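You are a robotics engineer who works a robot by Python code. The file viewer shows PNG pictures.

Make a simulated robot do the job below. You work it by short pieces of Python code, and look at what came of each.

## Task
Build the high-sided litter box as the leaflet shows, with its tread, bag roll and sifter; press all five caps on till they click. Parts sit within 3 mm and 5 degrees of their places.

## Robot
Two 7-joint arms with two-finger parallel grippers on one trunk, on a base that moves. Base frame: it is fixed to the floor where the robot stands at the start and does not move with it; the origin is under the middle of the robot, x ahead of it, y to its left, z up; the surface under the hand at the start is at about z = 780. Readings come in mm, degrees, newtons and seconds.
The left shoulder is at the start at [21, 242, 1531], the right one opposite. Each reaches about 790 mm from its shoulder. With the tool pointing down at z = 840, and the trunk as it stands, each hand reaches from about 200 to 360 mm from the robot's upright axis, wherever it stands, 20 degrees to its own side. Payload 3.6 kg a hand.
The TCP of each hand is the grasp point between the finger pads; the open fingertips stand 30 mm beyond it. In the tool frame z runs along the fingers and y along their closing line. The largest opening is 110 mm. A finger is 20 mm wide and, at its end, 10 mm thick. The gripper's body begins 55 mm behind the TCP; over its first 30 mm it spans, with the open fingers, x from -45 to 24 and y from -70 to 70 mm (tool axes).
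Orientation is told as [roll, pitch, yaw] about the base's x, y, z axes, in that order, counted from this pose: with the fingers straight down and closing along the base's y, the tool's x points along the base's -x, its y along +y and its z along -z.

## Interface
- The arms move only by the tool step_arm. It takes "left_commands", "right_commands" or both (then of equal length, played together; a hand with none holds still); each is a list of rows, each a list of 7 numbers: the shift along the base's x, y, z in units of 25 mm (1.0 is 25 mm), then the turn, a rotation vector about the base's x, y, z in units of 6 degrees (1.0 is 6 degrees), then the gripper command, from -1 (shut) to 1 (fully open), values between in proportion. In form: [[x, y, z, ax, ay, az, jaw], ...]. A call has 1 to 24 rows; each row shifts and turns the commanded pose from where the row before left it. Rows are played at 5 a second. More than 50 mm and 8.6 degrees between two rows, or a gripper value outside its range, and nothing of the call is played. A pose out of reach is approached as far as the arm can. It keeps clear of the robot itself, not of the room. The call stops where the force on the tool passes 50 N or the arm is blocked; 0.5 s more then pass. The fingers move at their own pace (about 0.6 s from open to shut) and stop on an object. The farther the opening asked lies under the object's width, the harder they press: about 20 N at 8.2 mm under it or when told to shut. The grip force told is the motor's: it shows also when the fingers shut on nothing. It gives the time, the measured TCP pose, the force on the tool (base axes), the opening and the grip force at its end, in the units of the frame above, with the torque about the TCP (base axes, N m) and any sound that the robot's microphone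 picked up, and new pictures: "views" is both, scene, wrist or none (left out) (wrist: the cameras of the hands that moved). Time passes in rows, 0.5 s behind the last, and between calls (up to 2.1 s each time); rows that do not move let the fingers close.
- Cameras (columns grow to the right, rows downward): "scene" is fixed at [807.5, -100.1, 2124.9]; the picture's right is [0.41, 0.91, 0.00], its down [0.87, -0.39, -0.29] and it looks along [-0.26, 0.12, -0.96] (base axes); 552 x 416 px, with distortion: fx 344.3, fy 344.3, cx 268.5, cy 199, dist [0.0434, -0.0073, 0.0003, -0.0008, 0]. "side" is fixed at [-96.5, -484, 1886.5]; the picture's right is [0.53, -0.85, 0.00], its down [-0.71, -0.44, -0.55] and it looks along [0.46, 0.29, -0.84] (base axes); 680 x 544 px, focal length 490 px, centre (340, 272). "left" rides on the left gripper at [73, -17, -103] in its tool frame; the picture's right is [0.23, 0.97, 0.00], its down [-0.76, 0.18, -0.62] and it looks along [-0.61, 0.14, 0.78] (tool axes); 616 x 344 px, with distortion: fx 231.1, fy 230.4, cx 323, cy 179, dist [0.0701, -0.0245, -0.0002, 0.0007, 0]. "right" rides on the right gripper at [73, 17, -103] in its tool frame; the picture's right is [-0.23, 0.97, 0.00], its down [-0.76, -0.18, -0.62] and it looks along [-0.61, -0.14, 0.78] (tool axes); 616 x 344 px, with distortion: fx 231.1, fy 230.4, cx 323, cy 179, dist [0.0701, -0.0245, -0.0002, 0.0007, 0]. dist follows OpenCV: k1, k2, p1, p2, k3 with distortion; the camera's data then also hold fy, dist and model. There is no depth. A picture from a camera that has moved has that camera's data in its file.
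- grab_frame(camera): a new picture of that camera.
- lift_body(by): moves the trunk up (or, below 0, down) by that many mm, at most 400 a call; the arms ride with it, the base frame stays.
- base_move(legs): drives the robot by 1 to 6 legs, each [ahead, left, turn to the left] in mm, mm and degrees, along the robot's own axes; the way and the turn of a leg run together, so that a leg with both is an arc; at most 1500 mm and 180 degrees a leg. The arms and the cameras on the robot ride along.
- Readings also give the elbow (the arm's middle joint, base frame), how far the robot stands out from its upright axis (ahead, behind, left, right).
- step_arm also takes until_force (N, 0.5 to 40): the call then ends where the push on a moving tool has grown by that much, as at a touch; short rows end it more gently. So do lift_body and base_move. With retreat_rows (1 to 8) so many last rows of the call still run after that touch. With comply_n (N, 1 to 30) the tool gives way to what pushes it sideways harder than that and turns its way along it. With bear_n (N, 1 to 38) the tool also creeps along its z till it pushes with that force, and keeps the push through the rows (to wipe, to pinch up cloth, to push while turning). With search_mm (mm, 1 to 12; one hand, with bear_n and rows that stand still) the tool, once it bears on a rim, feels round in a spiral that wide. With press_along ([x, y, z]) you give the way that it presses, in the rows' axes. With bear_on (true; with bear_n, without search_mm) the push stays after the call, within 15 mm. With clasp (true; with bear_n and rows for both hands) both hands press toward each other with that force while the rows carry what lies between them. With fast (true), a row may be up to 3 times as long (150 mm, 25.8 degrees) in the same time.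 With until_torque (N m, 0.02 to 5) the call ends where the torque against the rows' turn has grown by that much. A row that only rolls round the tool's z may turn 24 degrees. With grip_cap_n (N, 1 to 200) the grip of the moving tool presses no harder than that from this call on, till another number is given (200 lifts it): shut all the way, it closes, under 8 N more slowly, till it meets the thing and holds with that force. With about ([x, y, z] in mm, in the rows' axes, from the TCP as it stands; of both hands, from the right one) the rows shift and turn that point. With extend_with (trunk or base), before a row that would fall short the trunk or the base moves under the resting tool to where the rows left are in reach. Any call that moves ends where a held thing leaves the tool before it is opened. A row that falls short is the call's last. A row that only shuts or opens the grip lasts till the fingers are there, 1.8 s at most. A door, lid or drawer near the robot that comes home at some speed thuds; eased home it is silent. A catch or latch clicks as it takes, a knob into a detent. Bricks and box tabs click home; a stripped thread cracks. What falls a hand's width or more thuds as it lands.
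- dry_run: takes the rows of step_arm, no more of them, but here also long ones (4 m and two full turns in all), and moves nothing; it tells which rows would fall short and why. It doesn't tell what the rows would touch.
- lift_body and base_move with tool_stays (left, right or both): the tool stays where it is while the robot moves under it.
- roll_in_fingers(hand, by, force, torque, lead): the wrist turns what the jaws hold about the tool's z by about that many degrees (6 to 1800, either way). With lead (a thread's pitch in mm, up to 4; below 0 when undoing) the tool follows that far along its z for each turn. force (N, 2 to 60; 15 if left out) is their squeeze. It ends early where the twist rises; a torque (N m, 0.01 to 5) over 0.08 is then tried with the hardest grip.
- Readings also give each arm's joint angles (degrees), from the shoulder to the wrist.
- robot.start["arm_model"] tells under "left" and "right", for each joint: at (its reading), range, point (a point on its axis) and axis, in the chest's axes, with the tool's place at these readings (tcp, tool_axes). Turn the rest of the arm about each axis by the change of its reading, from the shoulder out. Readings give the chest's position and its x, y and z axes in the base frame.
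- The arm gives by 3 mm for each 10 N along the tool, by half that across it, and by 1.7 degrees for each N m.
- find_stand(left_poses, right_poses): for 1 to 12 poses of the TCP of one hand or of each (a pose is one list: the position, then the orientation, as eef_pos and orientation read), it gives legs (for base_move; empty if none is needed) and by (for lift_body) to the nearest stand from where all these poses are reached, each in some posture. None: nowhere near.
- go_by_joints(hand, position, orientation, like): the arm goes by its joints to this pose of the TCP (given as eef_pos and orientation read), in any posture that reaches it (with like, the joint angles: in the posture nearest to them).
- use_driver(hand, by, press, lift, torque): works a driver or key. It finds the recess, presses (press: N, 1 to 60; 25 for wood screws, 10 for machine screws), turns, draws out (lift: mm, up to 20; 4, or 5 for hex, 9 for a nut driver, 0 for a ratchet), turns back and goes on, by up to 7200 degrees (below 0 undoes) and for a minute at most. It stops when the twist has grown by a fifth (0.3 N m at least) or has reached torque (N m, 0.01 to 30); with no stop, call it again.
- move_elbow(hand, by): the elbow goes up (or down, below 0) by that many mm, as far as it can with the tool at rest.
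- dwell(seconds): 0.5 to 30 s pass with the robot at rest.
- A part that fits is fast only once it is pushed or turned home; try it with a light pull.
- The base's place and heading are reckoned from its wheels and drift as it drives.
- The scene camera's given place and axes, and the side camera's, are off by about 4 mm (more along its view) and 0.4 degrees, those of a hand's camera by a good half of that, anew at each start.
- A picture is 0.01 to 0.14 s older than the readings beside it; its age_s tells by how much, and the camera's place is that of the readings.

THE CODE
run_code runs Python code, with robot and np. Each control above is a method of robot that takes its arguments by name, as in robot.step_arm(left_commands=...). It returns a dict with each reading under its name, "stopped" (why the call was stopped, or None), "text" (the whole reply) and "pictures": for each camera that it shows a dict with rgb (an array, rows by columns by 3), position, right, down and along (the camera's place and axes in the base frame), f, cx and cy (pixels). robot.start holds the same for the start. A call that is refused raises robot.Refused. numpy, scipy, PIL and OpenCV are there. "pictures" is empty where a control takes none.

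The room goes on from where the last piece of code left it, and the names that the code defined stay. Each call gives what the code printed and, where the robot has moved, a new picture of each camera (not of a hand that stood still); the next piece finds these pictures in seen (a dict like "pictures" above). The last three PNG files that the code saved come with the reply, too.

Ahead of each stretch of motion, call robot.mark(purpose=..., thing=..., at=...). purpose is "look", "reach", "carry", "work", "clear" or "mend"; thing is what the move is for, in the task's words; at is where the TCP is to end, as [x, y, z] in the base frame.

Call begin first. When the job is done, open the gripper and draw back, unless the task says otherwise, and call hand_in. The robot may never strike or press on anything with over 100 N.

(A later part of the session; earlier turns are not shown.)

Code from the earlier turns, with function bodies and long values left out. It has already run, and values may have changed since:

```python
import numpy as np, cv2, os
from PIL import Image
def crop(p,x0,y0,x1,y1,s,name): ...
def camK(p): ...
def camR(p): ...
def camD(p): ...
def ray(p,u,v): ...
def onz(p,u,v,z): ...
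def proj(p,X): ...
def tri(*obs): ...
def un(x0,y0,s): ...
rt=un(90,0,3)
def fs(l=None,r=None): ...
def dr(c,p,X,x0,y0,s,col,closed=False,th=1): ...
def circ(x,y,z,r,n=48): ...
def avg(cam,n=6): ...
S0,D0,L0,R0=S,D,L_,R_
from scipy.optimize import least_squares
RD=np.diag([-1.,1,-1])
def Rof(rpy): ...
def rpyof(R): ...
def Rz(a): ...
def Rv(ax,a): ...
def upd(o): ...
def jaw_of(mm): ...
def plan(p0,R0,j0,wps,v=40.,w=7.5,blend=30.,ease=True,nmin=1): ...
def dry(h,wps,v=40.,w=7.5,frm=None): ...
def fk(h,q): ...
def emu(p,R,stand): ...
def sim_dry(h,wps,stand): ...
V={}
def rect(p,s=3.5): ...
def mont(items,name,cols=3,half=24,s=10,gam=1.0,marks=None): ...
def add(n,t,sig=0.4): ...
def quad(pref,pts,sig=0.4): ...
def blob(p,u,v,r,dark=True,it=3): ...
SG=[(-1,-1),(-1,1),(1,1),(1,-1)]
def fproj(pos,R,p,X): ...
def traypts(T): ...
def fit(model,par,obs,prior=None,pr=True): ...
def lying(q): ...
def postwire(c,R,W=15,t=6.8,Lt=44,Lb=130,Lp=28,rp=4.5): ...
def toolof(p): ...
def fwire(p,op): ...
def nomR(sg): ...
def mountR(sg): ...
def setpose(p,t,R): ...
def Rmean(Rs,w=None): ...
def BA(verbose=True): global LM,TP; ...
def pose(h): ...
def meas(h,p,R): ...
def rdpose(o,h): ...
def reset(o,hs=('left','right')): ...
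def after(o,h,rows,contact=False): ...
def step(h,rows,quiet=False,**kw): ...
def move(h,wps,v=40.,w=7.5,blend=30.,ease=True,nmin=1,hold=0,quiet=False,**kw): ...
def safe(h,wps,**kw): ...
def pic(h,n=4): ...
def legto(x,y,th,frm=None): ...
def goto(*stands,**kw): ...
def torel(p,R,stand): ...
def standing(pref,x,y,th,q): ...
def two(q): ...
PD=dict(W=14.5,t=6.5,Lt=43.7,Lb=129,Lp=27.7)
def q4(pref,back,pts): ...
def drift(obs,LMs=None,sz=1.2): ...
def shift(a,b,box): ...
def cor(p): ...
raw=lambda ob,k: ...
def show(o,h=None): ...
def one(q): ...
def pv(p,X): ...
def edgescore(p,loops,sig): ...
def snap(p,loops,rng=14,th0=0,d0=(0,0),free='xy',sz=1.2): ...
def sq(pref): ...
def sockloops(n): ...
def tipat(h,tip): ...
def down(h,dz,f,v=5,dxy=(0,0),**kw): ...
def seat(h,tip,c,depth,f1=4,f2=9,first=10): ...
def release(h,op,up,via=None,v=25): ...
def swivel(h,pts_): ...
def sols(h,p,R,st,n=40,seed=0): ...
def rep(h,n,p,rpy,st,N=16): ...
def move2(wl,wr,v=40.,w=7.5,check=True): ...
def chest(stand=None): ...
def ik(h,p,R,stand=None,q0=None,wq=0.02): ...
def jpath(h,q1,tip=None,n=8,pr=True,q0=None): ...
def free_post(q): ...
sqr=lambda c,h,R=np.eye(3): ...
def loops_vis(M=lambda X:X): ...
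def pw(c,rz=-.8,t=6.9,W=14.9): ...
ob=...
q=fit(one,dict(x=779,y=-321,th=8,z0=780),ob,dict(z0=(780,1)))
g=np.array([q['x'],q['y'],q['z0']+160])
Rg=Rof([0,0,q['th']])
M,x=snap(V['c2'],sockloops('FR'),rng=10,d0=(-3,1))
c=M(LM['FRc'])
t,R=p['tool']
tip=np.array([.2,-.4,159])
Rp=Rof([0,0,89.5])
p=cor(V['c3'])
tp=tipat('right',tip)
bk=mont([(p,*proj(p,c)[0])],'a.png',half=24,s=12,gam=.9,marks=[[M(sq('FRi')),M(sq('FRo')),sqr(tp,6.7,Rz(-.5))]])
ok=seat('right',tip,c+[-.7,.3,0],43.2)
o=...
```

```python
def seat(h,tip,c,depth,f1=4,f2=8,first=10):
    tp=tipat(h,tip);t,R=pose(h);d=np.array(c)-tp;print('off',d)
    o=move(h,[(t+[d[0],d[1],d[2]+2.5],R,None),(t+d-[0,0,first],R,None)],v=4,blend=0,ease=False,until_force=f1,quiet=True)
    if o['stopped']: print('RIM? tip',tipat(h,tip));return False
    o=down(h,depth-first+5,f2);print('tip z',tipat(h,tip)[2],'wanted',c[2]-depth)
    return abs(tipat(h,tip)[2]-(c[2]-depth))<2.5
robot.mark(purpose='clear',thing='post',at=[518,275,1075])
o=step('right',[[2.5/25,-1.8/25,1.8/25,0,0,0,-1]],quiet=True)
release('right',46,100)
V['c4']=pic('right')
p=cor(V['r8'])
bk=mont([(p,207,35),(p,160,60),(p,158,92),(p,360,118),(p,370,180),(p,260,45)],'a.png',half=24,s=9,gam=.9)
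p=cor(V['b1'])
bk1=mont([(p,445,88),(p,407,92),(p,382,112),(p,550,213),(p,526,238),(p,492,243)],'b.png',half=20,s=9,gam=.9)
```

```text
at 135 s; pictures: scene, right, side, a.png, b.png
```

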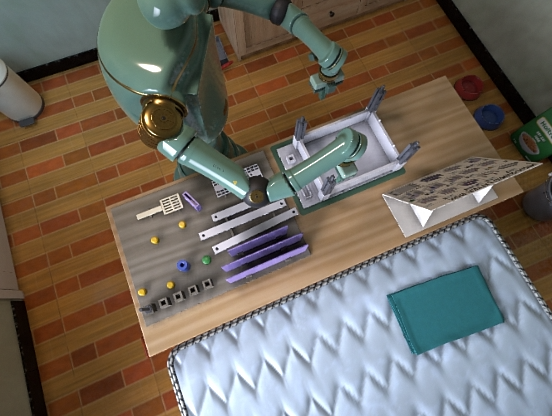

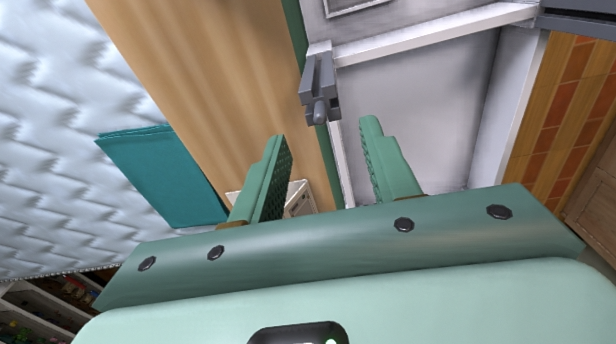

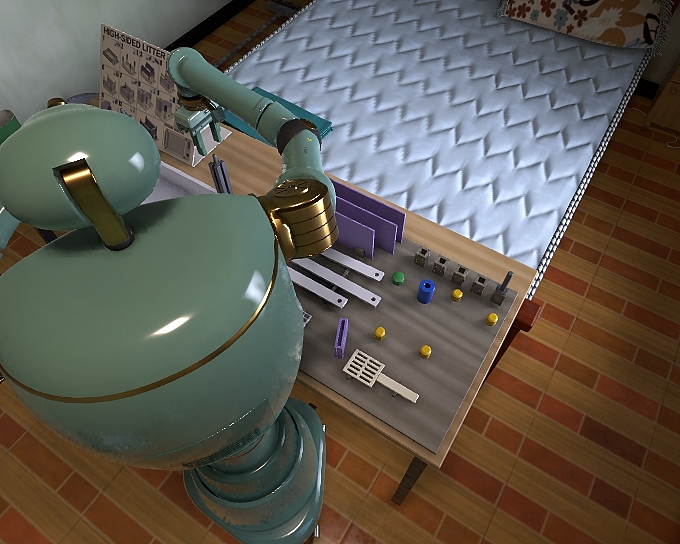

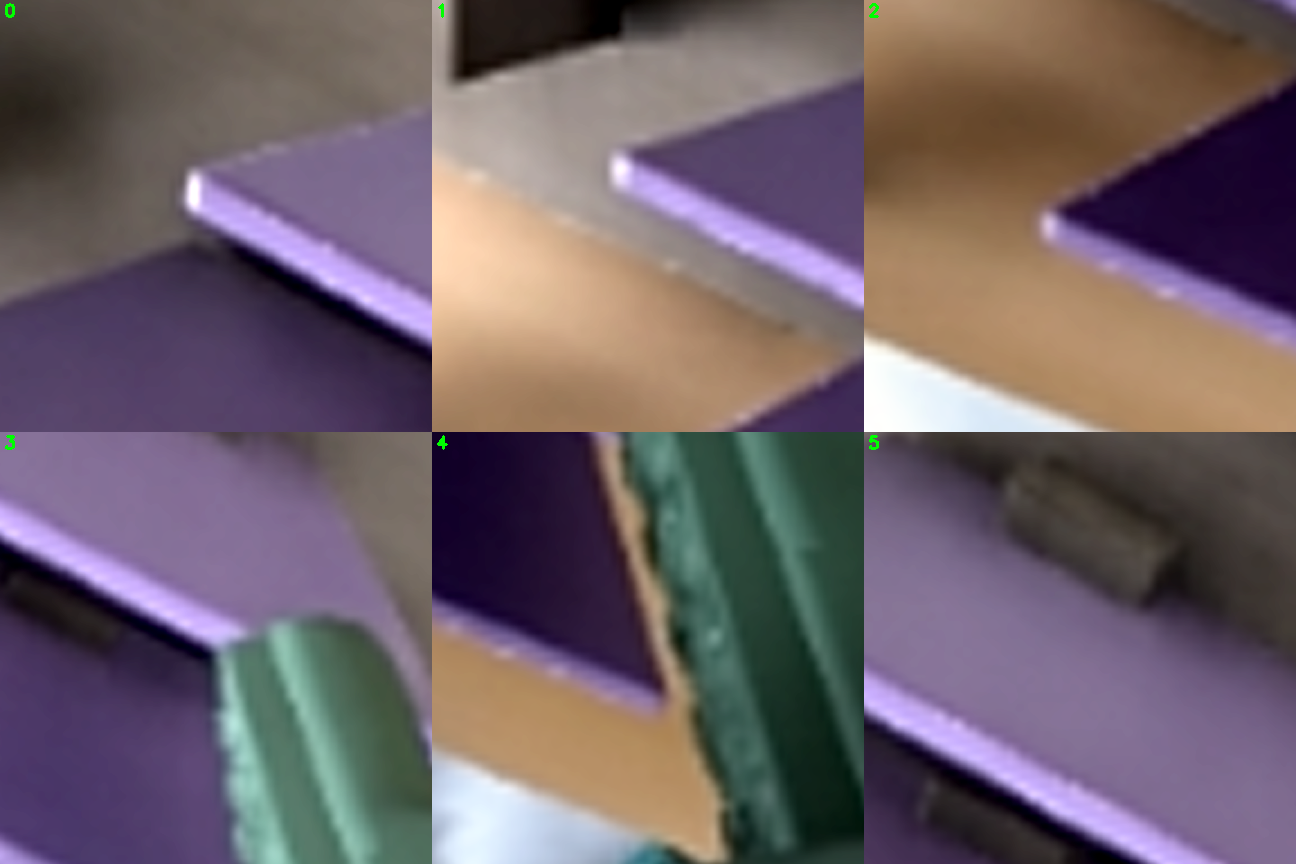

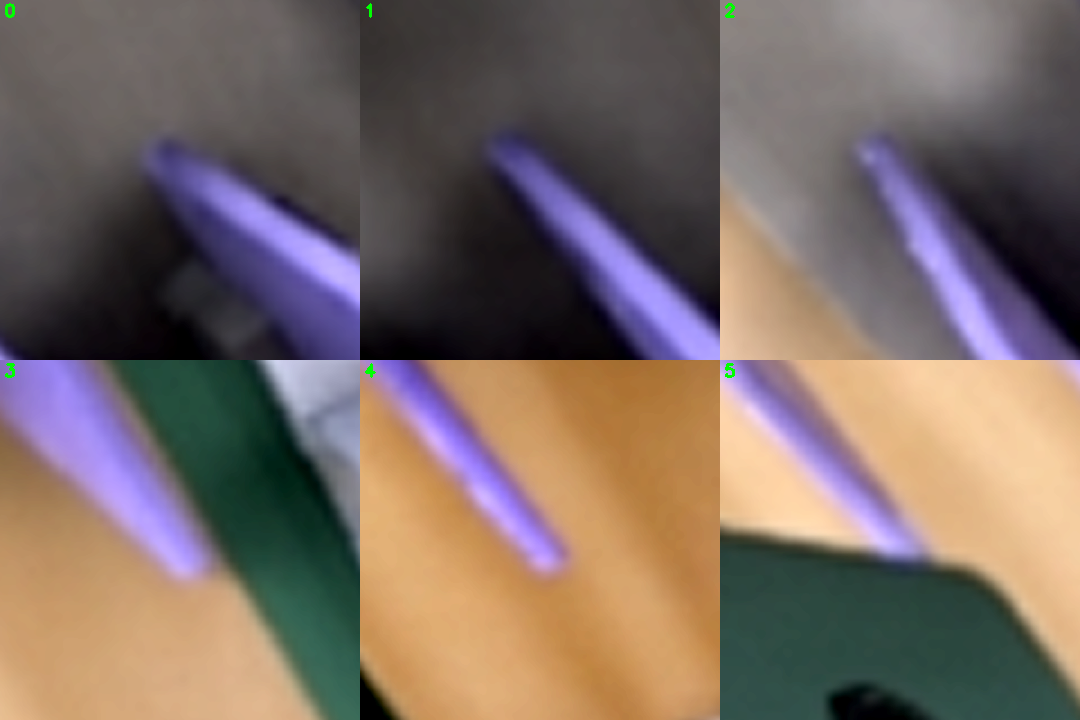

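```python
ob_r8=[('sR',bk(192,192)),('mR',bk(620,170)),('fR',bk(1048,226)),('fL',bk(662,702))]
ob_b1=[('sL',bk1(190,570)),('mL',bk1(548,565)),('sRb',bk1(163,155)),('mRb',bk1(507,145)),('fRb',bk1(873,148))]
G2=dict(sL=[596,95,911],sR=[592,-138,911],mL=[642,110,911],mR=[638,-203,911],fL=[688,110,911],fR=[685,-203,911])
it=[];nm=[]
for k,ns in (('L0',['sL','mL']),('R0',['sL','mL','fL','mR']),('S3',list(G2)),('D3',list(G2))):
    for n in ns: it.append((V[k],*proj(cor(V[k]),G2[n])[0]));nm.append((k,n))
for k,ns in (('r8',['sock1','sock2','rF_L','rM_L']),('b1',['sock1','sock2','rF_R','rF_L','rM_L','rS_L'])):
    for n in ns: it.append((V[k],*proj(cor(V[k]),LM[n]+([-2,4,0] if k=='r8' else [1,12,0]))[0]));nm.append((k,n))
print(list(enumerate(nm)))
bk=mont(it,'a.png',cols=7,half=12,s=8)
```

```text
[(0, ('L0', 'sL')), (1, ('L0', 'mL')), (2, ('R0', 'sL')), (3, ('R0', 'mL')), (4, ('R0', 'fL')), (5, ('R0', 'mR')), (6, ('S3', 'sL')), (7, ('S3', 'sR')), (8, ('S3', 'mL')), (9, ('S3', 'mR')), (10, ('S3', 'fL')), (11, ('S3', 'fR')), (12, ('D3', 'sL')), (13, ('D3', 'sR')), (14, ('D3', 'mL')), (15, ('D3', 'mR')), (16, ('D3', 'fL')), (17, ('D3', 'fR')), (18, ('r8', 'sock1')), (19, ('r8', 'sock2')), (20, ('r8', 'rF_L')), (21, ('r8', 'rM_L')), (22, ('b1', 'sock1')), (23, ('b1', 'sock2')), (24, ('b1', 'rF_R')), (25, ('b1', 'rF_L')), (26, ('b1', 'rM_L')), (27, ('b1', 'rS_L'))]
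at 135 s; pictures: a.png
```

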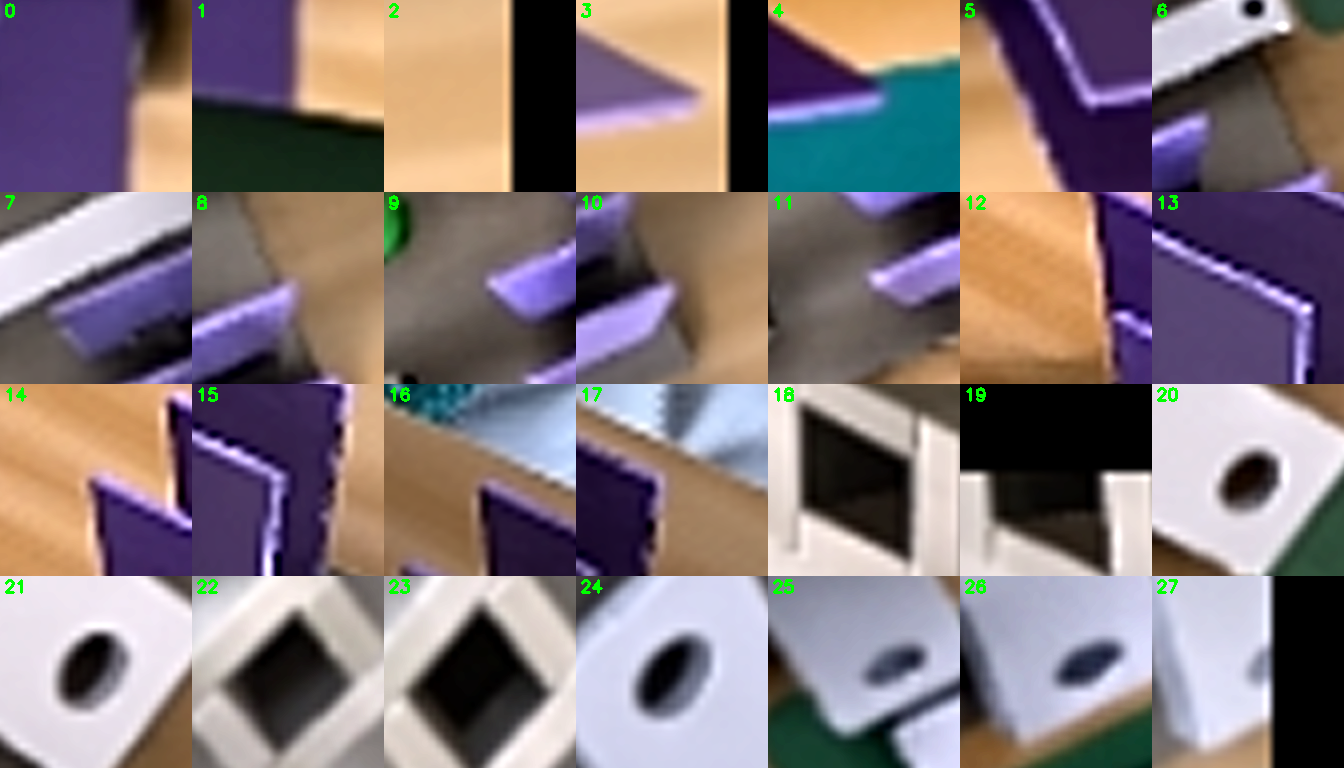

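```python
def tomap(p,M):
    """a picture from a drifted stand, with its pose in the start's frame"""
    p=p.get('raw',p);o=M([0,0,0]);A=np.array([M(e)-o for e in np.eye(3)]).T;q=dict(p)
    q['position']=A.T@(p['position']-o);q['right'],q['down'],q['along']=camR(p)@A;return q
Mr8,_=drift([('sock1',bk(856,480)),('rF_L',bk(1250,481)),('rM_L',bk(93,671))],sz=.7)
Mb1,_=drift([('sock1',bk(289,682)),('sock2',bk(479,681)),('rF_R',bk(673,676)),('rF_L',bk(895,665)),('rM_L',bk(1090,664))],sz=.7)
r8m=tomap(V['r8'],Mr8);b1m=tomap(V['b1'],Mb1)
ob=[(n,(r8m,*t[1:])) for n,t in ob_r8]+[(n,(b1m,*t[1:])) for n,t in ob_b1]
ob+=[('mL',bk(701,99)),('fL',bk(886,98)),('mR',bk(1093,102)),('sL',bk(1209,117)),('sR',bk(50,316)),('mL',bk(297,286)),('mR',bk(488,284)),('fL',bk(678,285)),('fR',bk(868,281)),('sL',bk(1113,314)),('sR',bk(1310,308)),('mL',bk(90,480)),('mR',bk(283,482)),('fL',bk(480,484)),('fR',bk(663,482)),('sL',(R0,*rt(1522,373)))]
def panels(q):
    o={}
    for k,L in (('s',q['Ls']),('m',q['Ls']+80),('f',q['Ls']+80)):
        u=Rz(q['th'])@[0,1,0];c=np.array([q[k+'x'],q[k+'y'],q['z']]);o[k+'L']=c+u*L/2;o[k+'R']=c-u*L/2;o[k+'Rb']=c-u*L/2-[0,0,q['H']]
    return o
PQ=fit(panels,dict(sx=594,sy=-45,mx=640,my=-46,fx=686,fy=-46,z=911,H=127,Ls=234,th=-1),ob)
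```

```text
{'dx': '-2.22±0.29', 'dy': '2.65±0.36', 'th': '-0.00±0.08', 'dz': '0.37±0.52'} res px [0.1, 0.1, 0.2]
{'dx': '-0.15±0.29', 'dy': '10.86±0.45', 'th': '0.63±0.08', 'dz': '1.76±0.79'} res px [0.1, 0.4, 0.7, 0.3, 0.5]
{'sx': '594.90±0.34', 'sy': '-42.06±0.32', 'mx': '639.94±0.39', 'my': '-42.86±0.34', 'fx': '685.39±0.46', 'fy': '-43.80±0.34', 'z': '912.26±0.44', 'H': '120.45±2.19', 'Ls': '232.01±0.62', 'th': '-0.59±0.09'} res px [0.4, 0.4, 0.3, 0.4, 0.3, 0.7, 1.6, 0.9, 0.7, 0.2, 0.5, 1.2, 0.0, 0.7, 0.3, 0.9, 0.2, 0.9, 0.4, 0.5, 0.3, 0.5, 0.0, 0.4, 0.7]
at 135 s; pictures: none, as the robot has not moved
```

```python
def fake(h,t,R):
    p={k:v for k,v in V['L3' if h=='left' else 'R1'].items() if k!='raw'};setpose(p,np.array(t,float),R);return cor(p)
NRt=np.array([268.2,277,988.5]);FRt=np.array([518,275,988.5])
for t,rpy in (([215,375,1075],[0,-40,0]),([205,370,1080],[0,-40,10]),([215,365,1080],[0,-45,15])):
    f_=fake('left',t,Rof(rpy));print(t,rpy,np.round(f_['position']),np.round(proj(f_,[NRt,NRt+[12,0,0],FRt-[12,0,0]])).tolist())
    dry('left',[(t,Rof(rpy),None)])
gs=Mr8([PQ['sx'],PQ['sy'],890]);print(gs)
for yaw in (179,):
  dry('right',[([560,100,1075],Rof([0,0,89.4]),None),(gs+[0,0,80],Rof([0,0,89.4]),None),(gs,Rof([0,0,89.4]),None),(gs+[0,0,150],Rof([0,0,89.4]),None),([420,180,1128],Rof([0,0,yaw]),None),([393,276,1128],Rof([0,0,yaw]),None),([393,276,966],Rof([0,0,yaw]),None)])
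```

```text
[215, 375, 1075] [0, -40, 0] [  94.  359. 1106.] [[199.0, 53.0], [204.0, 64.0], [245.0, 149.0]]
7 every row is in reach
[205, 370, 1080] [0, -40, 10] [  89.  334. 1111.] [[190.0, 38.0], [193.0, 49.0], [216.0, 139.0]]
8 every row is in reach
[215, 365, 1080] [0, -45, 15] [ 100.  318. 1101.] [[182.0, 5.0], [185.0, 18.0], [203.0, 117.0]]
8 every row is in reach
[592.67 -39.42 890.37]
24 every row is in reach
at 135 s; pictures: scene, side
```

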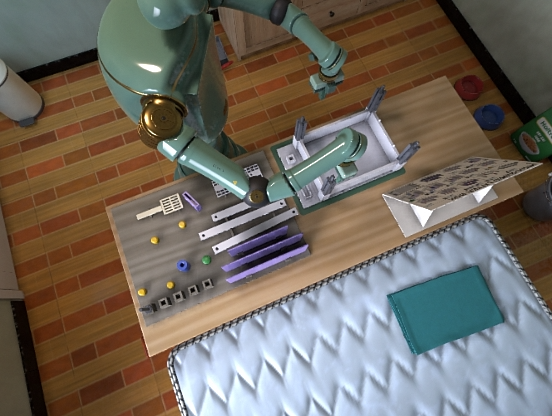

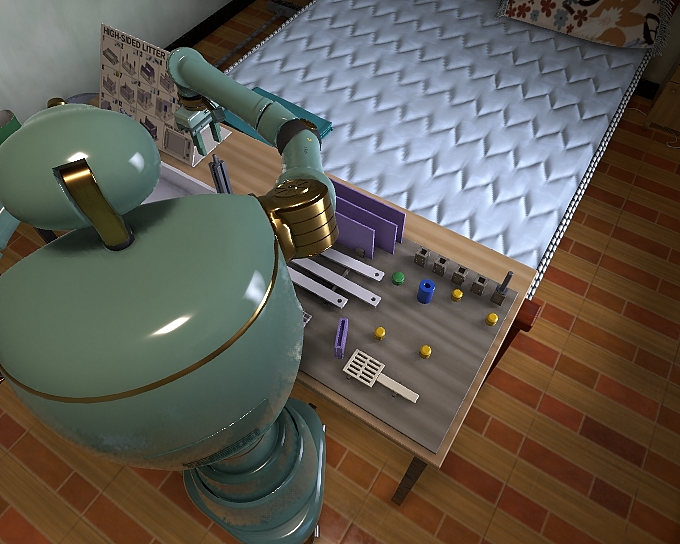

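```python
robot.mark(purpose='reach',thing='short panel',at=[float(x) for x in gs])
Rg=Rof([0,0,89.4])
move2([([225,372,1068],Rof([0,-40,8]),None)],[([560,130,1075],Rg,jaw_of(30)),(gs+[0,0,72],Rg,jaw_of(26))])
V['p1']=pic('right');V['p1l']=pic('left',8)
def panelwire(c,R,L,H=127,T=6):
    """c: middle of the top edge; R: x along the panel, z up"""
    P=lambda a,b,z:c+R@[a*L/2,b*T/2,z]
    return [np.array([P(a,b,0) for a,b in SG+SG[:1]]),np.array([P(a,b,-H) for a,b in SG+SG[:1]])]+[np.array([P(a,b,0),P(a,b,-H)]) for a,b in SG]
def dense(ws,n=12): return [np.concatenate([np.linspace(a,b,n) for a,b in zip(w[:-1],w[1:])]) for w in ws]
p=cor(V['p1']);c0=Mr8([PQ['sx'],PQ['sy'],912.2])
W_=dense(panelwire(c0+Rz(89.4)@[25,0,0],Rz(89.4),180))
pl=cor(V['p1l'])
bk=mont([(p,322,60),(p,322,150),(pl,*proj(pl,NRt)[0]),(pl,*proj(pl,FRt)[0])],'a.png',cols=2,half=45,s=6,gam=.8,marks=[W_,W_,None,None])
```

```text
t=137.4 stop=None base=[52.7, -94.1, 59.5] chestz=1302
 left p=[225.2, 372.4, 1069.5] rpy=[-0.1, -39.8, 8.2] F=[0.2, -0.5, -0.3] T=[0.0, 0.04, 0.02] open=0.1 grip=15.8 q=[42, 28, -39, 112, 79, -95, 29] elb=[-154, 300, 1091]
 right p=[594.9, -39.8, 962.5] rpy=[0.1, -0.6, 89.6] F=[-0.1, 0.1, -0.4] T=[0.01, 0.01, -0.01] open=26.4 grip=0.1 q=[-1, 82, -18, 115, 98, -86, 23] elb=[557, -314, 1247]
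at 137 s; pictures: scene, right, left, side, a.png
```

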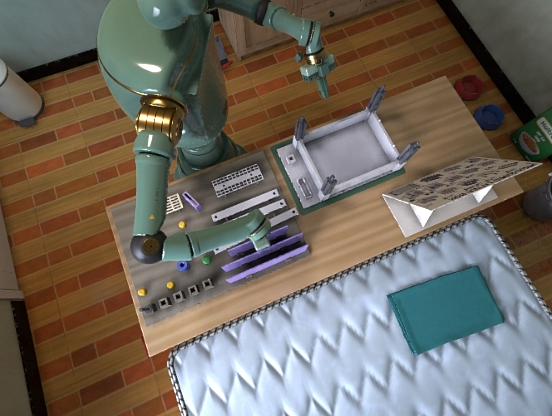

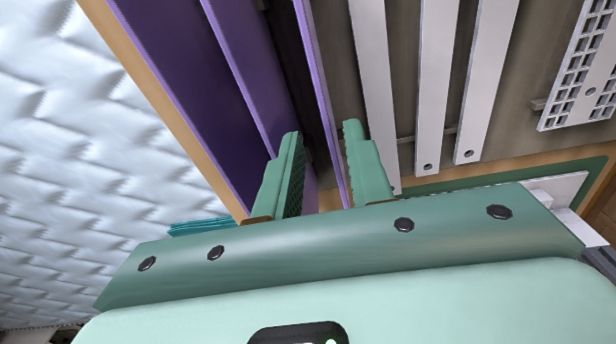

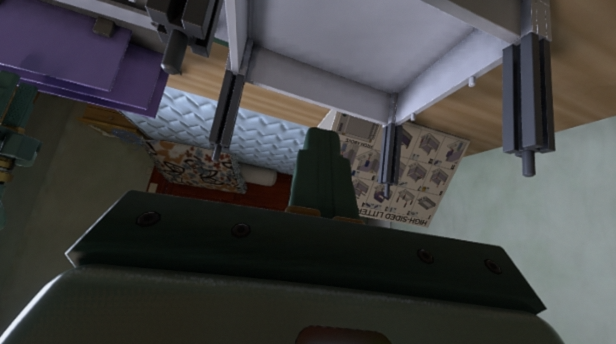

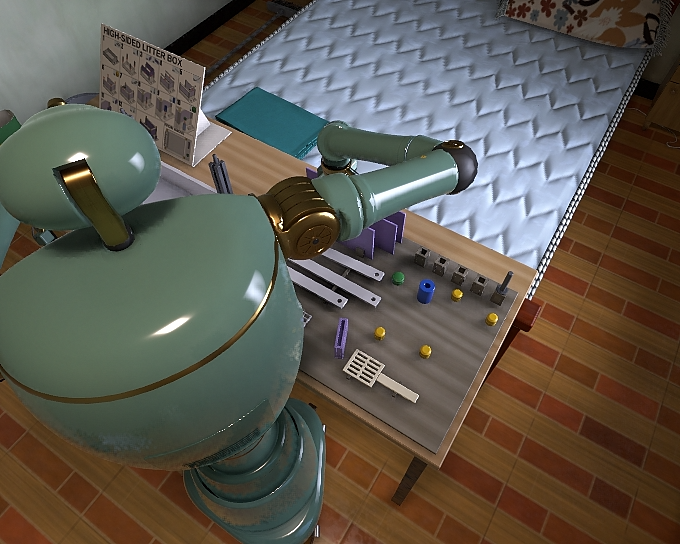

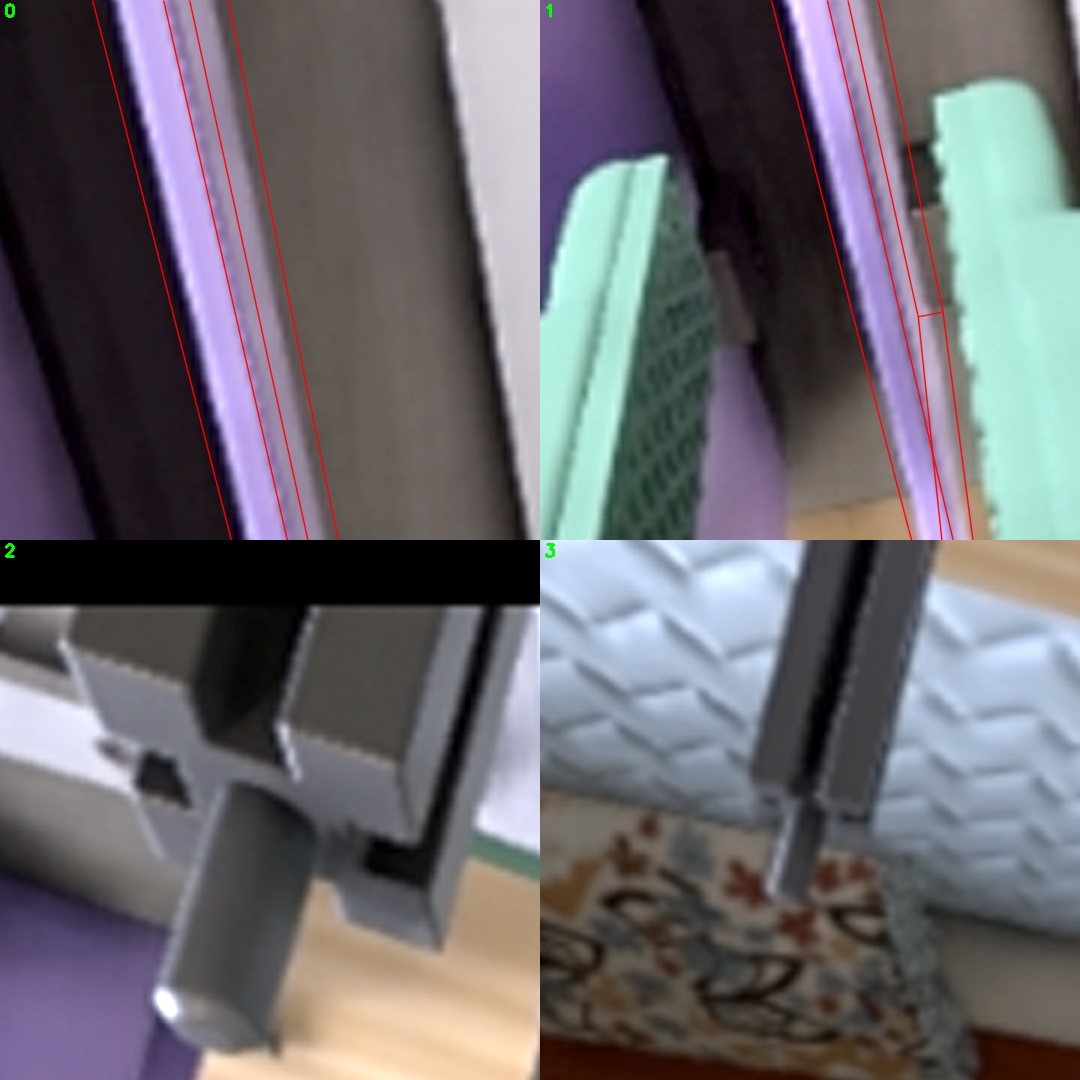

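```python
g=np.array([592.0,gs[1],890.])
move('right',[(g+[0,0,50],Rg,None),(g,Rg,None)],v=22,quiet=True)
o=step('right',[[0]*6+[jaw_of(11)],[0]*6+[jaw_of(3)],[0]*6+[-1],[0]*6+[-1]])
assert 2<o['right_opening']<8
V['p2']=pic('right');GP=pose('right')
robot.mark(purpose='carry',thing='short panel',at=[393,276,966])
o=move('right',[(g+[0,0,35],Rg,None)],v=12,until_force=6)
assert not o['stopped']
safe('right',[(g+[0,0,150],Rg,None),([440,170,1128],Rof([0,0,165]),None),([393,240,1125],Rof([0,0,179.1]),None)],blend=50)
V['p3']=pic('right');V['p3l']=pic('left',8)
```

```text
t=144.9 stop=None base=[52.7, -94.2, 59.5] chestz=1302
 right p=[593.5, -40.4, 890.6] rpy=[-0.3, 0.3, 89.2] F=[2.08, -0.98, 1.19] T=[-0.01, -0.16, 0.09] open=5.0 grip=4.3 q=[1, 70, -23, 107, 86, -86, 20] elb=[538, -306, 1179]
 est [592.35 -39.15 889.94] [ 0.   0.2 89. ]
t=146.9 stop=None base=[52.7, -94.2, 59.5] chestz=1301
 right p=[590.5, -39.4, 926.2] rpy=[0.4, 0.3, 89.0] F=[0.1, 0.2, -1.5] T=[0.01, -0.03, -0.01] open=5.0 grip=4.1 q=[0, 75, -20, 111, 92, -89, 23] elb=[547, -312, 1206]
 est [591.65 -39.41 925.28] [ 0.4  0.3 89. ]
t=150.8 stop=None base=[52.7, -94.2, 59.5] chestz=1302
 right p=[393.1, 239.6, 1125.1] rpy=[-0.2, 0.1, 179.5] F=[1.1, -0.1, -1.0] T=[-0.01, -0.01, -0.03] open=5.0 grip=4.4 q=[76, 28, -65, 100, 131, -140, 0] elb=[530, -2, 1228]
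 est [ 393.05  239.79 1125.05] [ -0.2   0.1 179.5]
at 151 s; pictures: scene, right, side
```

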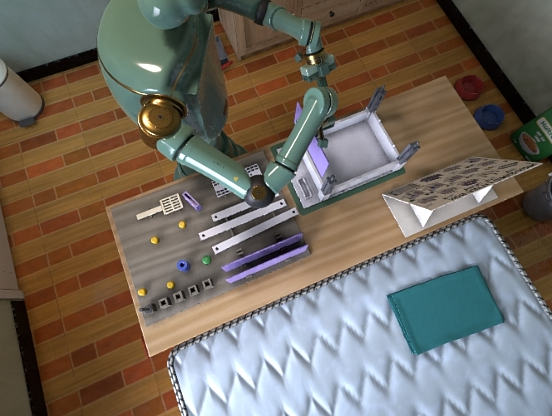

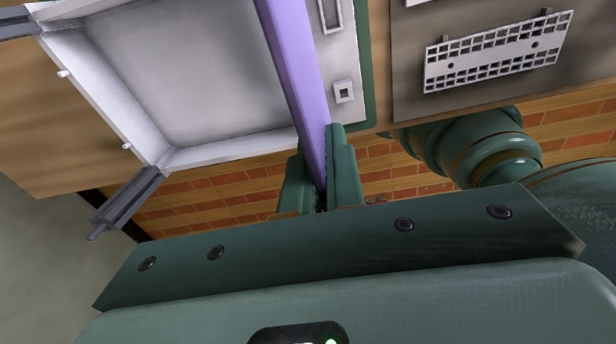

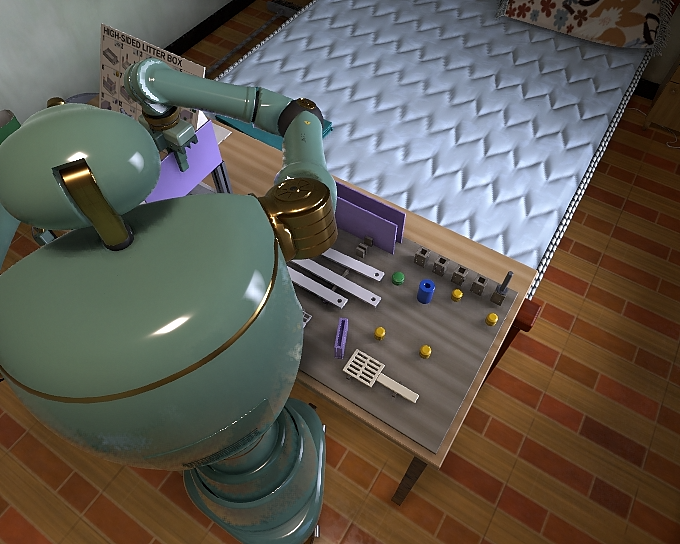

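```python
t,R=pose('right');tg,Rg_=GP
cin=Rg_.T@(np.array([tg[0],c0[1],912.2])-tg);print('in hand',cin)
pl=cor(V['p3l']);Wp=panelwire(t+R@cin,R@RD,232,127,5)
P_=lambda a,z:t+R@(cin+[a*116,0,z])
bk1=bk
bk=mont([(pl,*proj(pl,P_(-1,127))[0]),(pl,*proj(pl,P_(1,127))[0]),(pl,*proj(pl,P_(-1,0))[0])],'a.png',cols=3,half=24,s=9,gam=.8,marks=[dense(Wp)]*3)
print(shift(V['p2'],V['p3'],(300,125,345,200)))
def toppost(q): return standing('',q['x'],q['y'],q['th'],dict(PD,zt=q['z']))
qn=fit(toppost,dict(x=268,y=277,th=-1,z=988.5),[(n,bk1(*xy)) for n,xy in dict(t0=(63,645),t1=(398,770),t2=(438,950),t3=(165,860),p=(222,1020)).items()],dict(z=(988.5,.7)))
qf=fit(toppost,dict(x=518,y=275,th=-1,z=988.5),[(n,bk1(*xy)) for n,xy in dict(t0=(752,776),t1=(873,815),p=(787,895)).items()],dict(z=(988.5,.3),th=(-1,1),x=(518.5,1)))
Image.fromarray(cv2.resize(V['p3l']['rgb'][:240],None,fx=1.6,fy=1.6)).save('b.png')
```

```text
in hand [  0.21  -0.12 -22.48]
Traceback (most recent call last):
  File "code75", line 8, in <module>
    print(shift(V['p2'],V['p3'],(300,125,345,200)))
          ~~~~~^^^^^^^^^^^^^^^^^^^^^^^^^^^^^^^^^^^
  File "code32", line 7, in shift
    W=np.eye(2,3,dtype=np.float32);cv2.findTransformECC(A,B,W,cv2.MOTION_TRANSLATION);return W[:,2]
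                                   ~~~~~~~~~~~~~~~~~~~~^^^^^^^^^^^^^^^^^^^^^^^^^^^^^^
cv2.error: OpenCV(4.12.0) /io/opencv/modules/video/src/ecc.cpp:589: error: (-7:Iterations do not converge) The algorithm stopped before its convergence. The correlation is going to be minimized. Images may be uncorrelated or non-overlapped in function 'findTransformECC'
at 151 s; pictures: a.png
```

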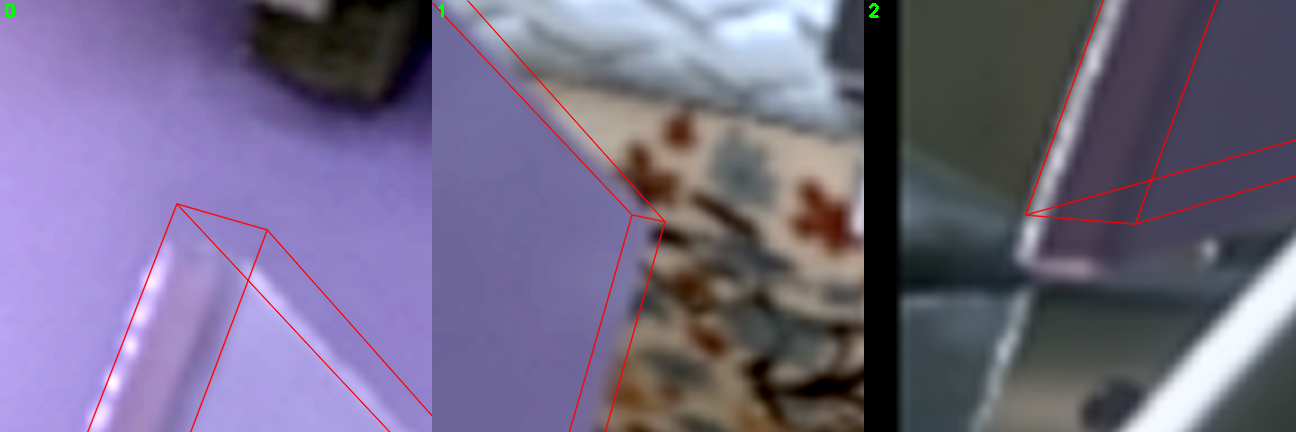

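```python
def toppost(q): return standing('',q['x'],q['y'],q['th'],dict(PD,zt=q['z']))
qn=fit(toppost,dict(x=268,y=277,th=-1,z=988.5),[(n,bk1(*xy)) for n,xy in dict(t0=(63,645),t1=(398,770),t2=(438,950),t3=(165,860),p=(222,1020)).items()],dict(z=(988.5,.7)))
qf=fit(toppost,dict(x=518,y=275,th=-1,z=988.5),[(n,bk1(*xy)) for n,xy in dict(t0=(752,776),t1=(873,815),p=(787,895)).items()],dict(z=(988.5,1),th=(-1,1),x=(518.5,1)))
print(shift(V['p1l'],V['p3l'],(380,0,600,190)))
def panelpts(q):
    R=Rz(q['th'])@Rv([0,1,0],q['tilt']);c=np.array([q['x'],q['y'],q['z']])
    return {n+s+e:c+R@[a*q['L']/2,b*2.5,-h] for n,a in(('n',-1),('f',1)) for s,b in(('-',-1),('+',1)) for e,h in(('t',0),('b',q['H']))}
ob=[(n,bk(*xy)) for n,xy in {'n-b':(168,238),'n+b':(248,258),'f+b':(652,230),'n-t':(1020,262),'n+t':(1125,275)}.items()]
ct=t+R@cin;print(ct)
qp=fit(panelpts,dict(x=393,y=240,z=1147,th=-.5,tilt=0,L=232,H=127),ob,dict(L=(232.5,.7),x=(ct[0],1),th=(-.5,.3),H=(127,2)))
bk2=mont([(V['p2'],290,50),(V['p3'],290,50)],'a.png',half=50,s=5)
Image.fromarray(cv2.resize(V['p3l']['rgb'][:240],None,fx=1.6,fy=1.6)).save('b.png')
```

```text
{'x': '272.38±1.28', 'y': '275.34±0.55', 'th': '-0.39±0.44', 'z': '985.83±0.94'} res px [0.3, 0.3, 0.5, 0.3, 3.1]
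{'x': '518.35±1.00', 'y': '275.06±0.62', 'th': '-1.83±1.47', 'z': '987.38±0.77'} res px [0.3, 1.6, 1.5]
[0.24 0.58]
[ 393.03  239.35 1147.36]
{'x': '393.59±1.06', 'y': '239.00±0.56', 'z': '1149.91±0.55', 'th': '-0.73±0.16', 'tilt': '-0.00±0.18', 'L': '232.26±0.73', 'H': '127.33±0.92'} res px [0.9, 0.5, 0.2, 0.4, 0.4]
at 151 s; pictures: a.png, b.png
```

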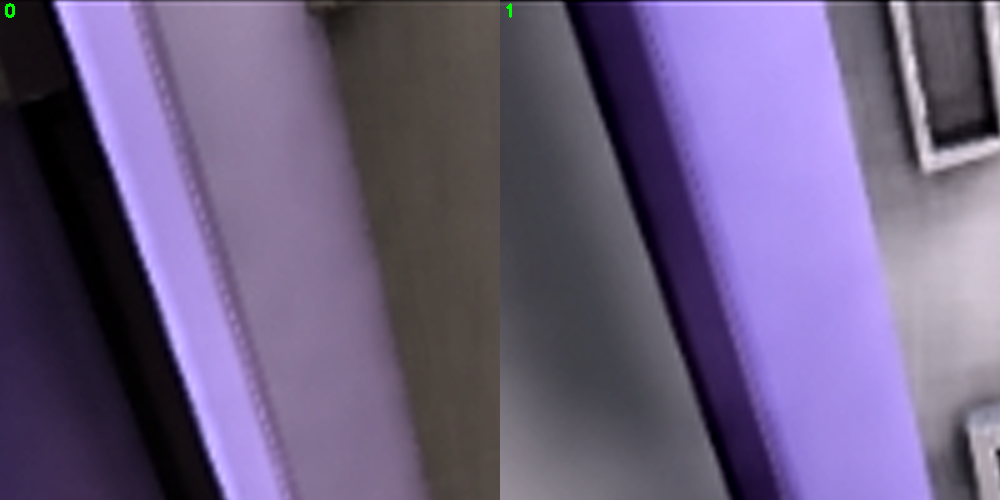

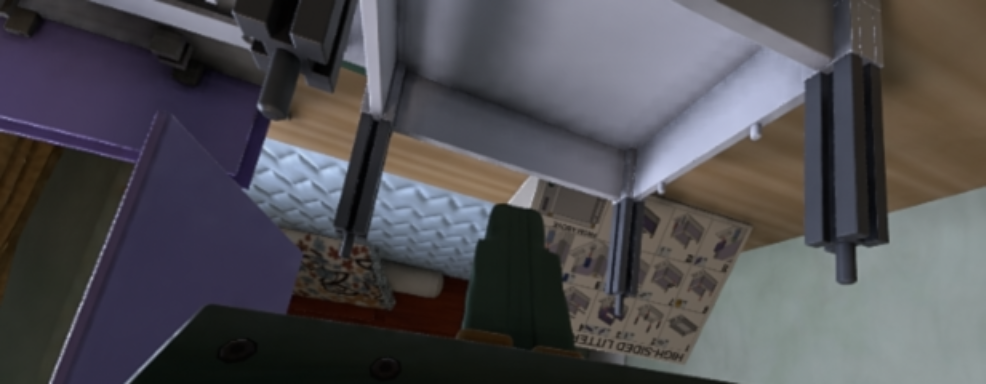

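```python
t,R=pose('right');Rp=Rz(.27)@R;Rp=Rof([0,0,rpyof(Rp)[2]])
tgt=t+[-.3,37.0-.3,-30]
safe('right',[(tgt+[0,-2,22],Rp,None),(tgt,Rp,None)],v=18,blend=10)
V['p4l']=pic('left',8);V['p4']=pic('right');pl=cor(V['p4l'])
bk=mont([(pl,*proj(pl,NRt+[10,0,3])[0]),(pl,*proj(pl,FRt-[10,0,-3])[0])],'a.png',half=30,s=10,gam=.7)
```

```text
t=152.3 stop=None base=[52.7, -94.2, 59.5] chestz=1302
 right p=[392.0, 276.3, 1095.6] rpy=[0.2, -0.2, 179.3] F=[0.0, -0.4, -1.7] T=[0.0, 0.01, 0.02] open=5.0 grip=4.3 q=[73, 22, -62, 89, 122, -139, -7] elb=[506, 18, 1209]
 est [ 392.39  276.1  1095.1 ] [  0.2  -0.2 179.3]
at 152 s; pictures: scene, right, side, a.png
```

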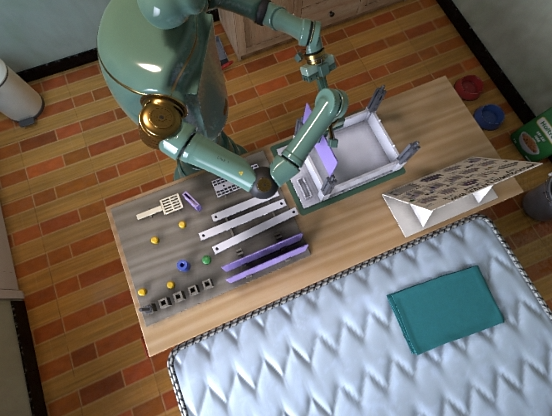

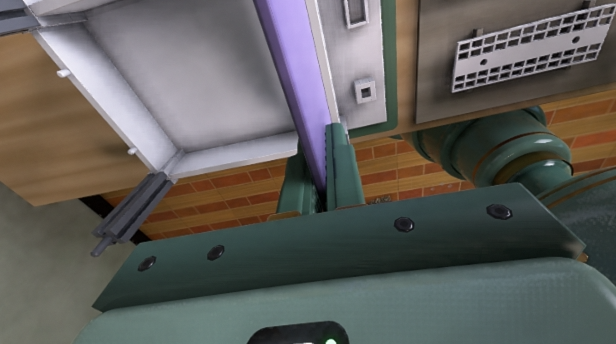

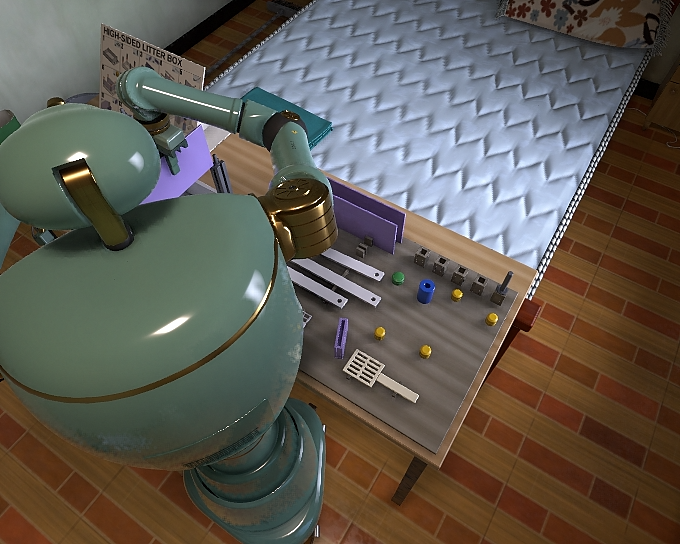

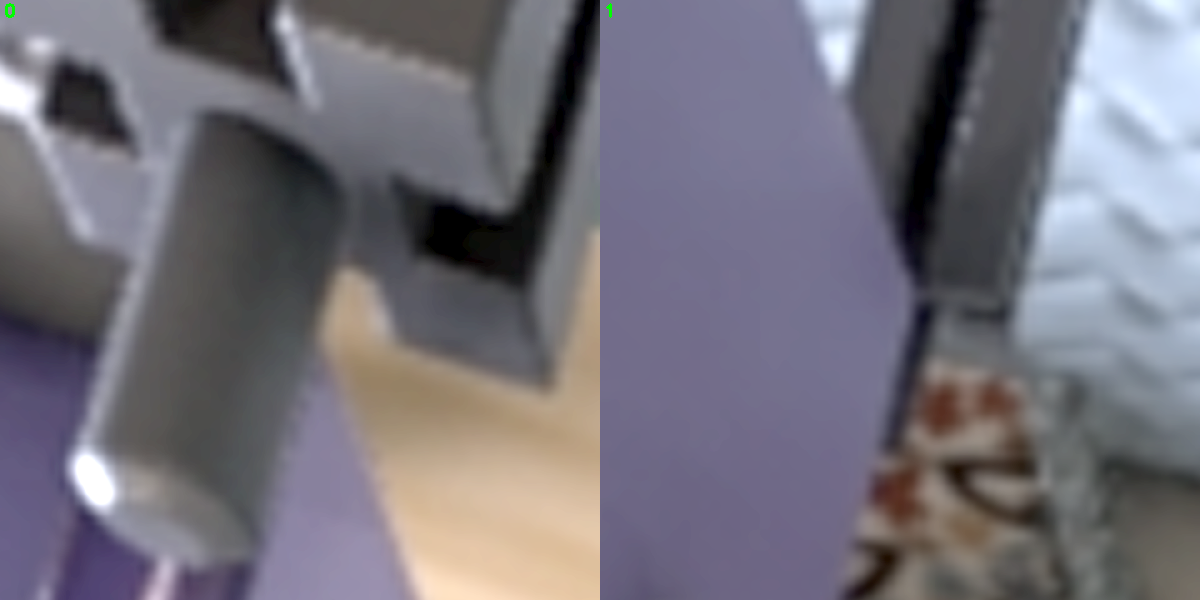

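```python
def fit(model,par,obs,prior=None,pr=True):
    ks=list(par);C={id(t[0]):cor(t[0]) for n,t in obs};Rr={i:camR(c) for i,c in C.items()}
    rays=[ray(C[id(t[0])],t[1],t[2]) if isinstance(n,tuple) else None for n,t in obs]
    def f(x):
        q=dict(zip(ks,x));M=model(q);r=[]
        for (n,t),ry in zip(obs,rays):
            if ry is None: r.append(fproj(C[id(t[0])]['position'],Rr[id(t[0])],t[0],M[n])-t[1:])
            else:
                nn=np.cross(M[n[0]]-ry[0],M[n[1]]-ry[0]);r.append([nn@ry[1]/np.linalg.norm(nn)*t[0]['f'],0])
        return np.r_[np.ravel(r)/.4,[(q[k]-m)/s for k,(m,s) in (prior or {}).items()]]
    s=least_squares(f,[par[k] for k in ks],loss='soft_l1');q=dict(zip(ks,s.x))
    try: sd_=np.sqrt(np.diag(np.linalg.inv(s.jac.T@s.jac)))
    except Exception: sd_=np.zeros(len(ks))
    if pr: print({k:'%.2f±%.2f'%(v,e) for (k,v),e in zip(q.items(),sd_)},'res',np.round(np.linalg.norm(s.fun[:2*len(obs)].reshape(-1,2),axis=1)*.4,1).tolist())
    return q
ob=[(('n+b','f+b'),bk(*xy)) for xy in ((325,335),(422,598),(800,10),(850,110))]+[('f+b',bk(917,295)),(('f+b','f+t'),bk(835,590)),(('n-b','n-t'),bk(42,585)),(('n+b','n+t'),bk(163,580))]
qp2=fit(panelpts,qp,ob,dict(L=(232.3,.3),H=(127.3,.1),tilt=(0,.15),z=(qp['z']-29.8,.5),x=(qp['x']-.6,.6)))
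PP=panelpts(qp2);print((PP['n-b']+PP['n+b'])/2,(PP['f-b']+PP['f+b'])/2)
qn=fit(toppost,qn,[(n,bk(*xy)) for n,xy in dict(t1=(478,82),t2=(551,390),t3=(82,240)).items()],dict(x=(268.2,.2),th=(-.5,1)))
qf=fit(toppost,qf,[(n,bk(*xy)) for n,xy in dict(t1=(1013,312)).items()]+[(('t0','b0'),bk(853,85)),(('t1','b1'),bk(1062,90))],dict(x=(518.4,.3),th=(-.5,.5)))
```

```text
{'x': '392.04±1.50', 'y': '272.75±0.52', 'z': '1117.04±0.89', 'th': '0.32±0.19', 'tilt': '-0.05±0.16', 'L': '232.37±0.31', 'H': '127.32±0.10'} res [1.5, 1.1, 0.4, 0.4, 0.2, 0.5, 1.4, 0.1]
[275.97 272.11 989.62] [508.34 273.39 989.82]
{'x': '268.22±0.20', 'y': '276.50±0.16', 'th': '-0.20±0.38', 'z': '989.22±0.27'} res [0.1, 0.6, 0.3]
{'x': '518.40±0.30', 'y': '275.78±0.48', 'th': '-0.51±0.50', 'z': '990.54±0.70'} res [0.2, 0.2, 0.1]
at 152 s; pictures: none, as the robot has not moved
```

```python
qe=dict(qp);qe.update(x=393.0,y=275.7,z=qp['z']-29.9,th=-.6)
PP=panelpts(qe);Wp=dense([np.array([PP[a],PP[b]]) for a,b in (('n-b','n-t'),('n+b','n+t'),('n+b','f+b'),('f+b','f+t'),('n-b','n+b'))])
bk=mont([(pl,185,100),(pl,185,100)],'a.png',half=65,s=5,gam=.7,marks=[None,Wp])
```

```text
at 152 s; pictures: a.png
```

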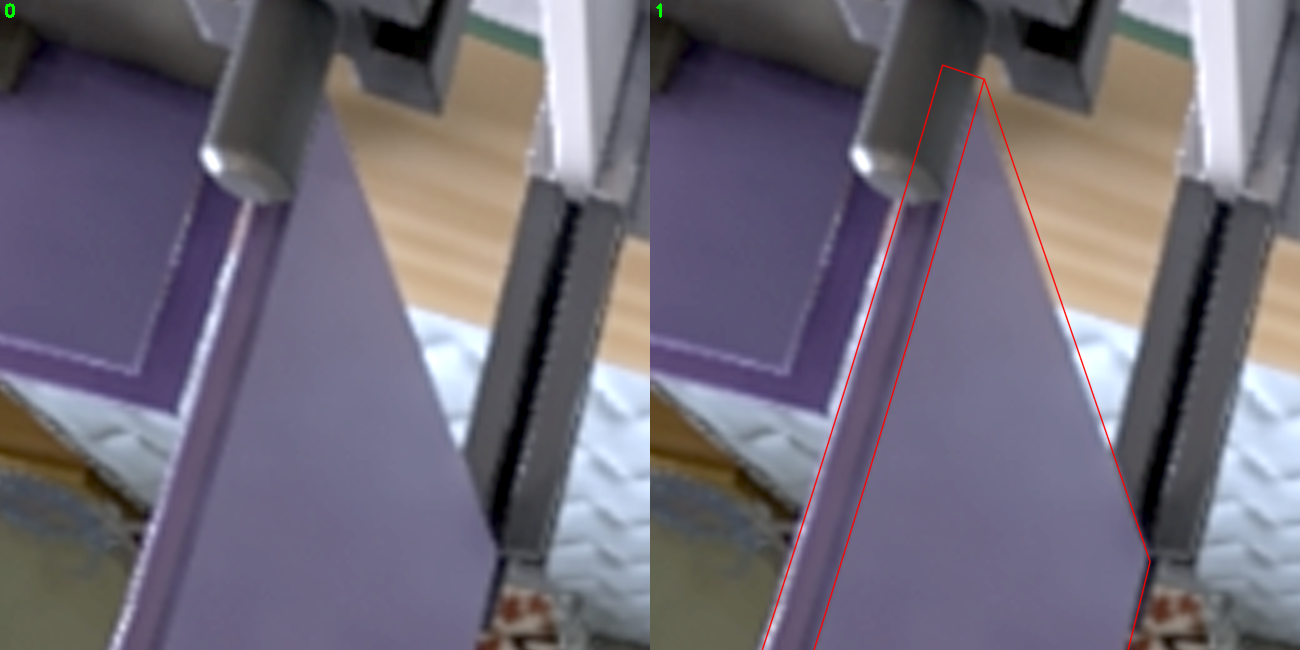

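```python
t,R=pose('right')
o=move('right',[(t+[.4,.3,-1],Rz(-.12)@R,None),(t+[.4,.3,-14],Rz(-.12)@R,None)],v=3,blend=0,ease=False,until_force=2.5)
V['p5l']=pic('left',8);pl=cor(V['p5l'])
bk=mont([(pl,*proj(pl,NRt+[10,0,3])[0]),(pl,*proj(pl,FRt-[10,0,-3])[0])],'a.png',half=30,s=8,gam=.7)
if not o['stopped']:
    t,R=pose('right');o=down('right',t[2]-956,5,v=5)
```

```text
t=153.6 stop=None base=[52.7, -94.2, 59.5] chestz=1302
 right p=[392.2, 276.4, 1082.2] rpy=[0.2, -0.3, 179.3] F=[0.2, 0.0, -0.5] T=[-0.01, -0.03, 0.02] open=5.0 grip=4.4 q=[70, 21, -60, 89, 120, -140, -8] elb=[498, 19, 1187]
 est [ 392.58  276.56 1081.22] [  0.21  -0.24 179.23]
t=160.0 stop=stopped in row 13 (right hand): the force on the tool changed by as much as was asked; the commanded pose now  base=[52.7, -94.1, 59.5] chestz=1301
 right p=[391.7, 277.1, 962.6] rpy=[0.2, -0.2, 179.3] F=[0.0, -0.8, -1.1] T=[0.01, -0.04, -0.01] open=5.0 grip=4.2 q=[54, 17, -55, 82, 94, -127, -26] elb=[461, 2, 1117]
 est [391.7  277.1  962.57] [  0.2  -0.2 179.3]
at 160 s; pictures: scene, right, side, a.png
```

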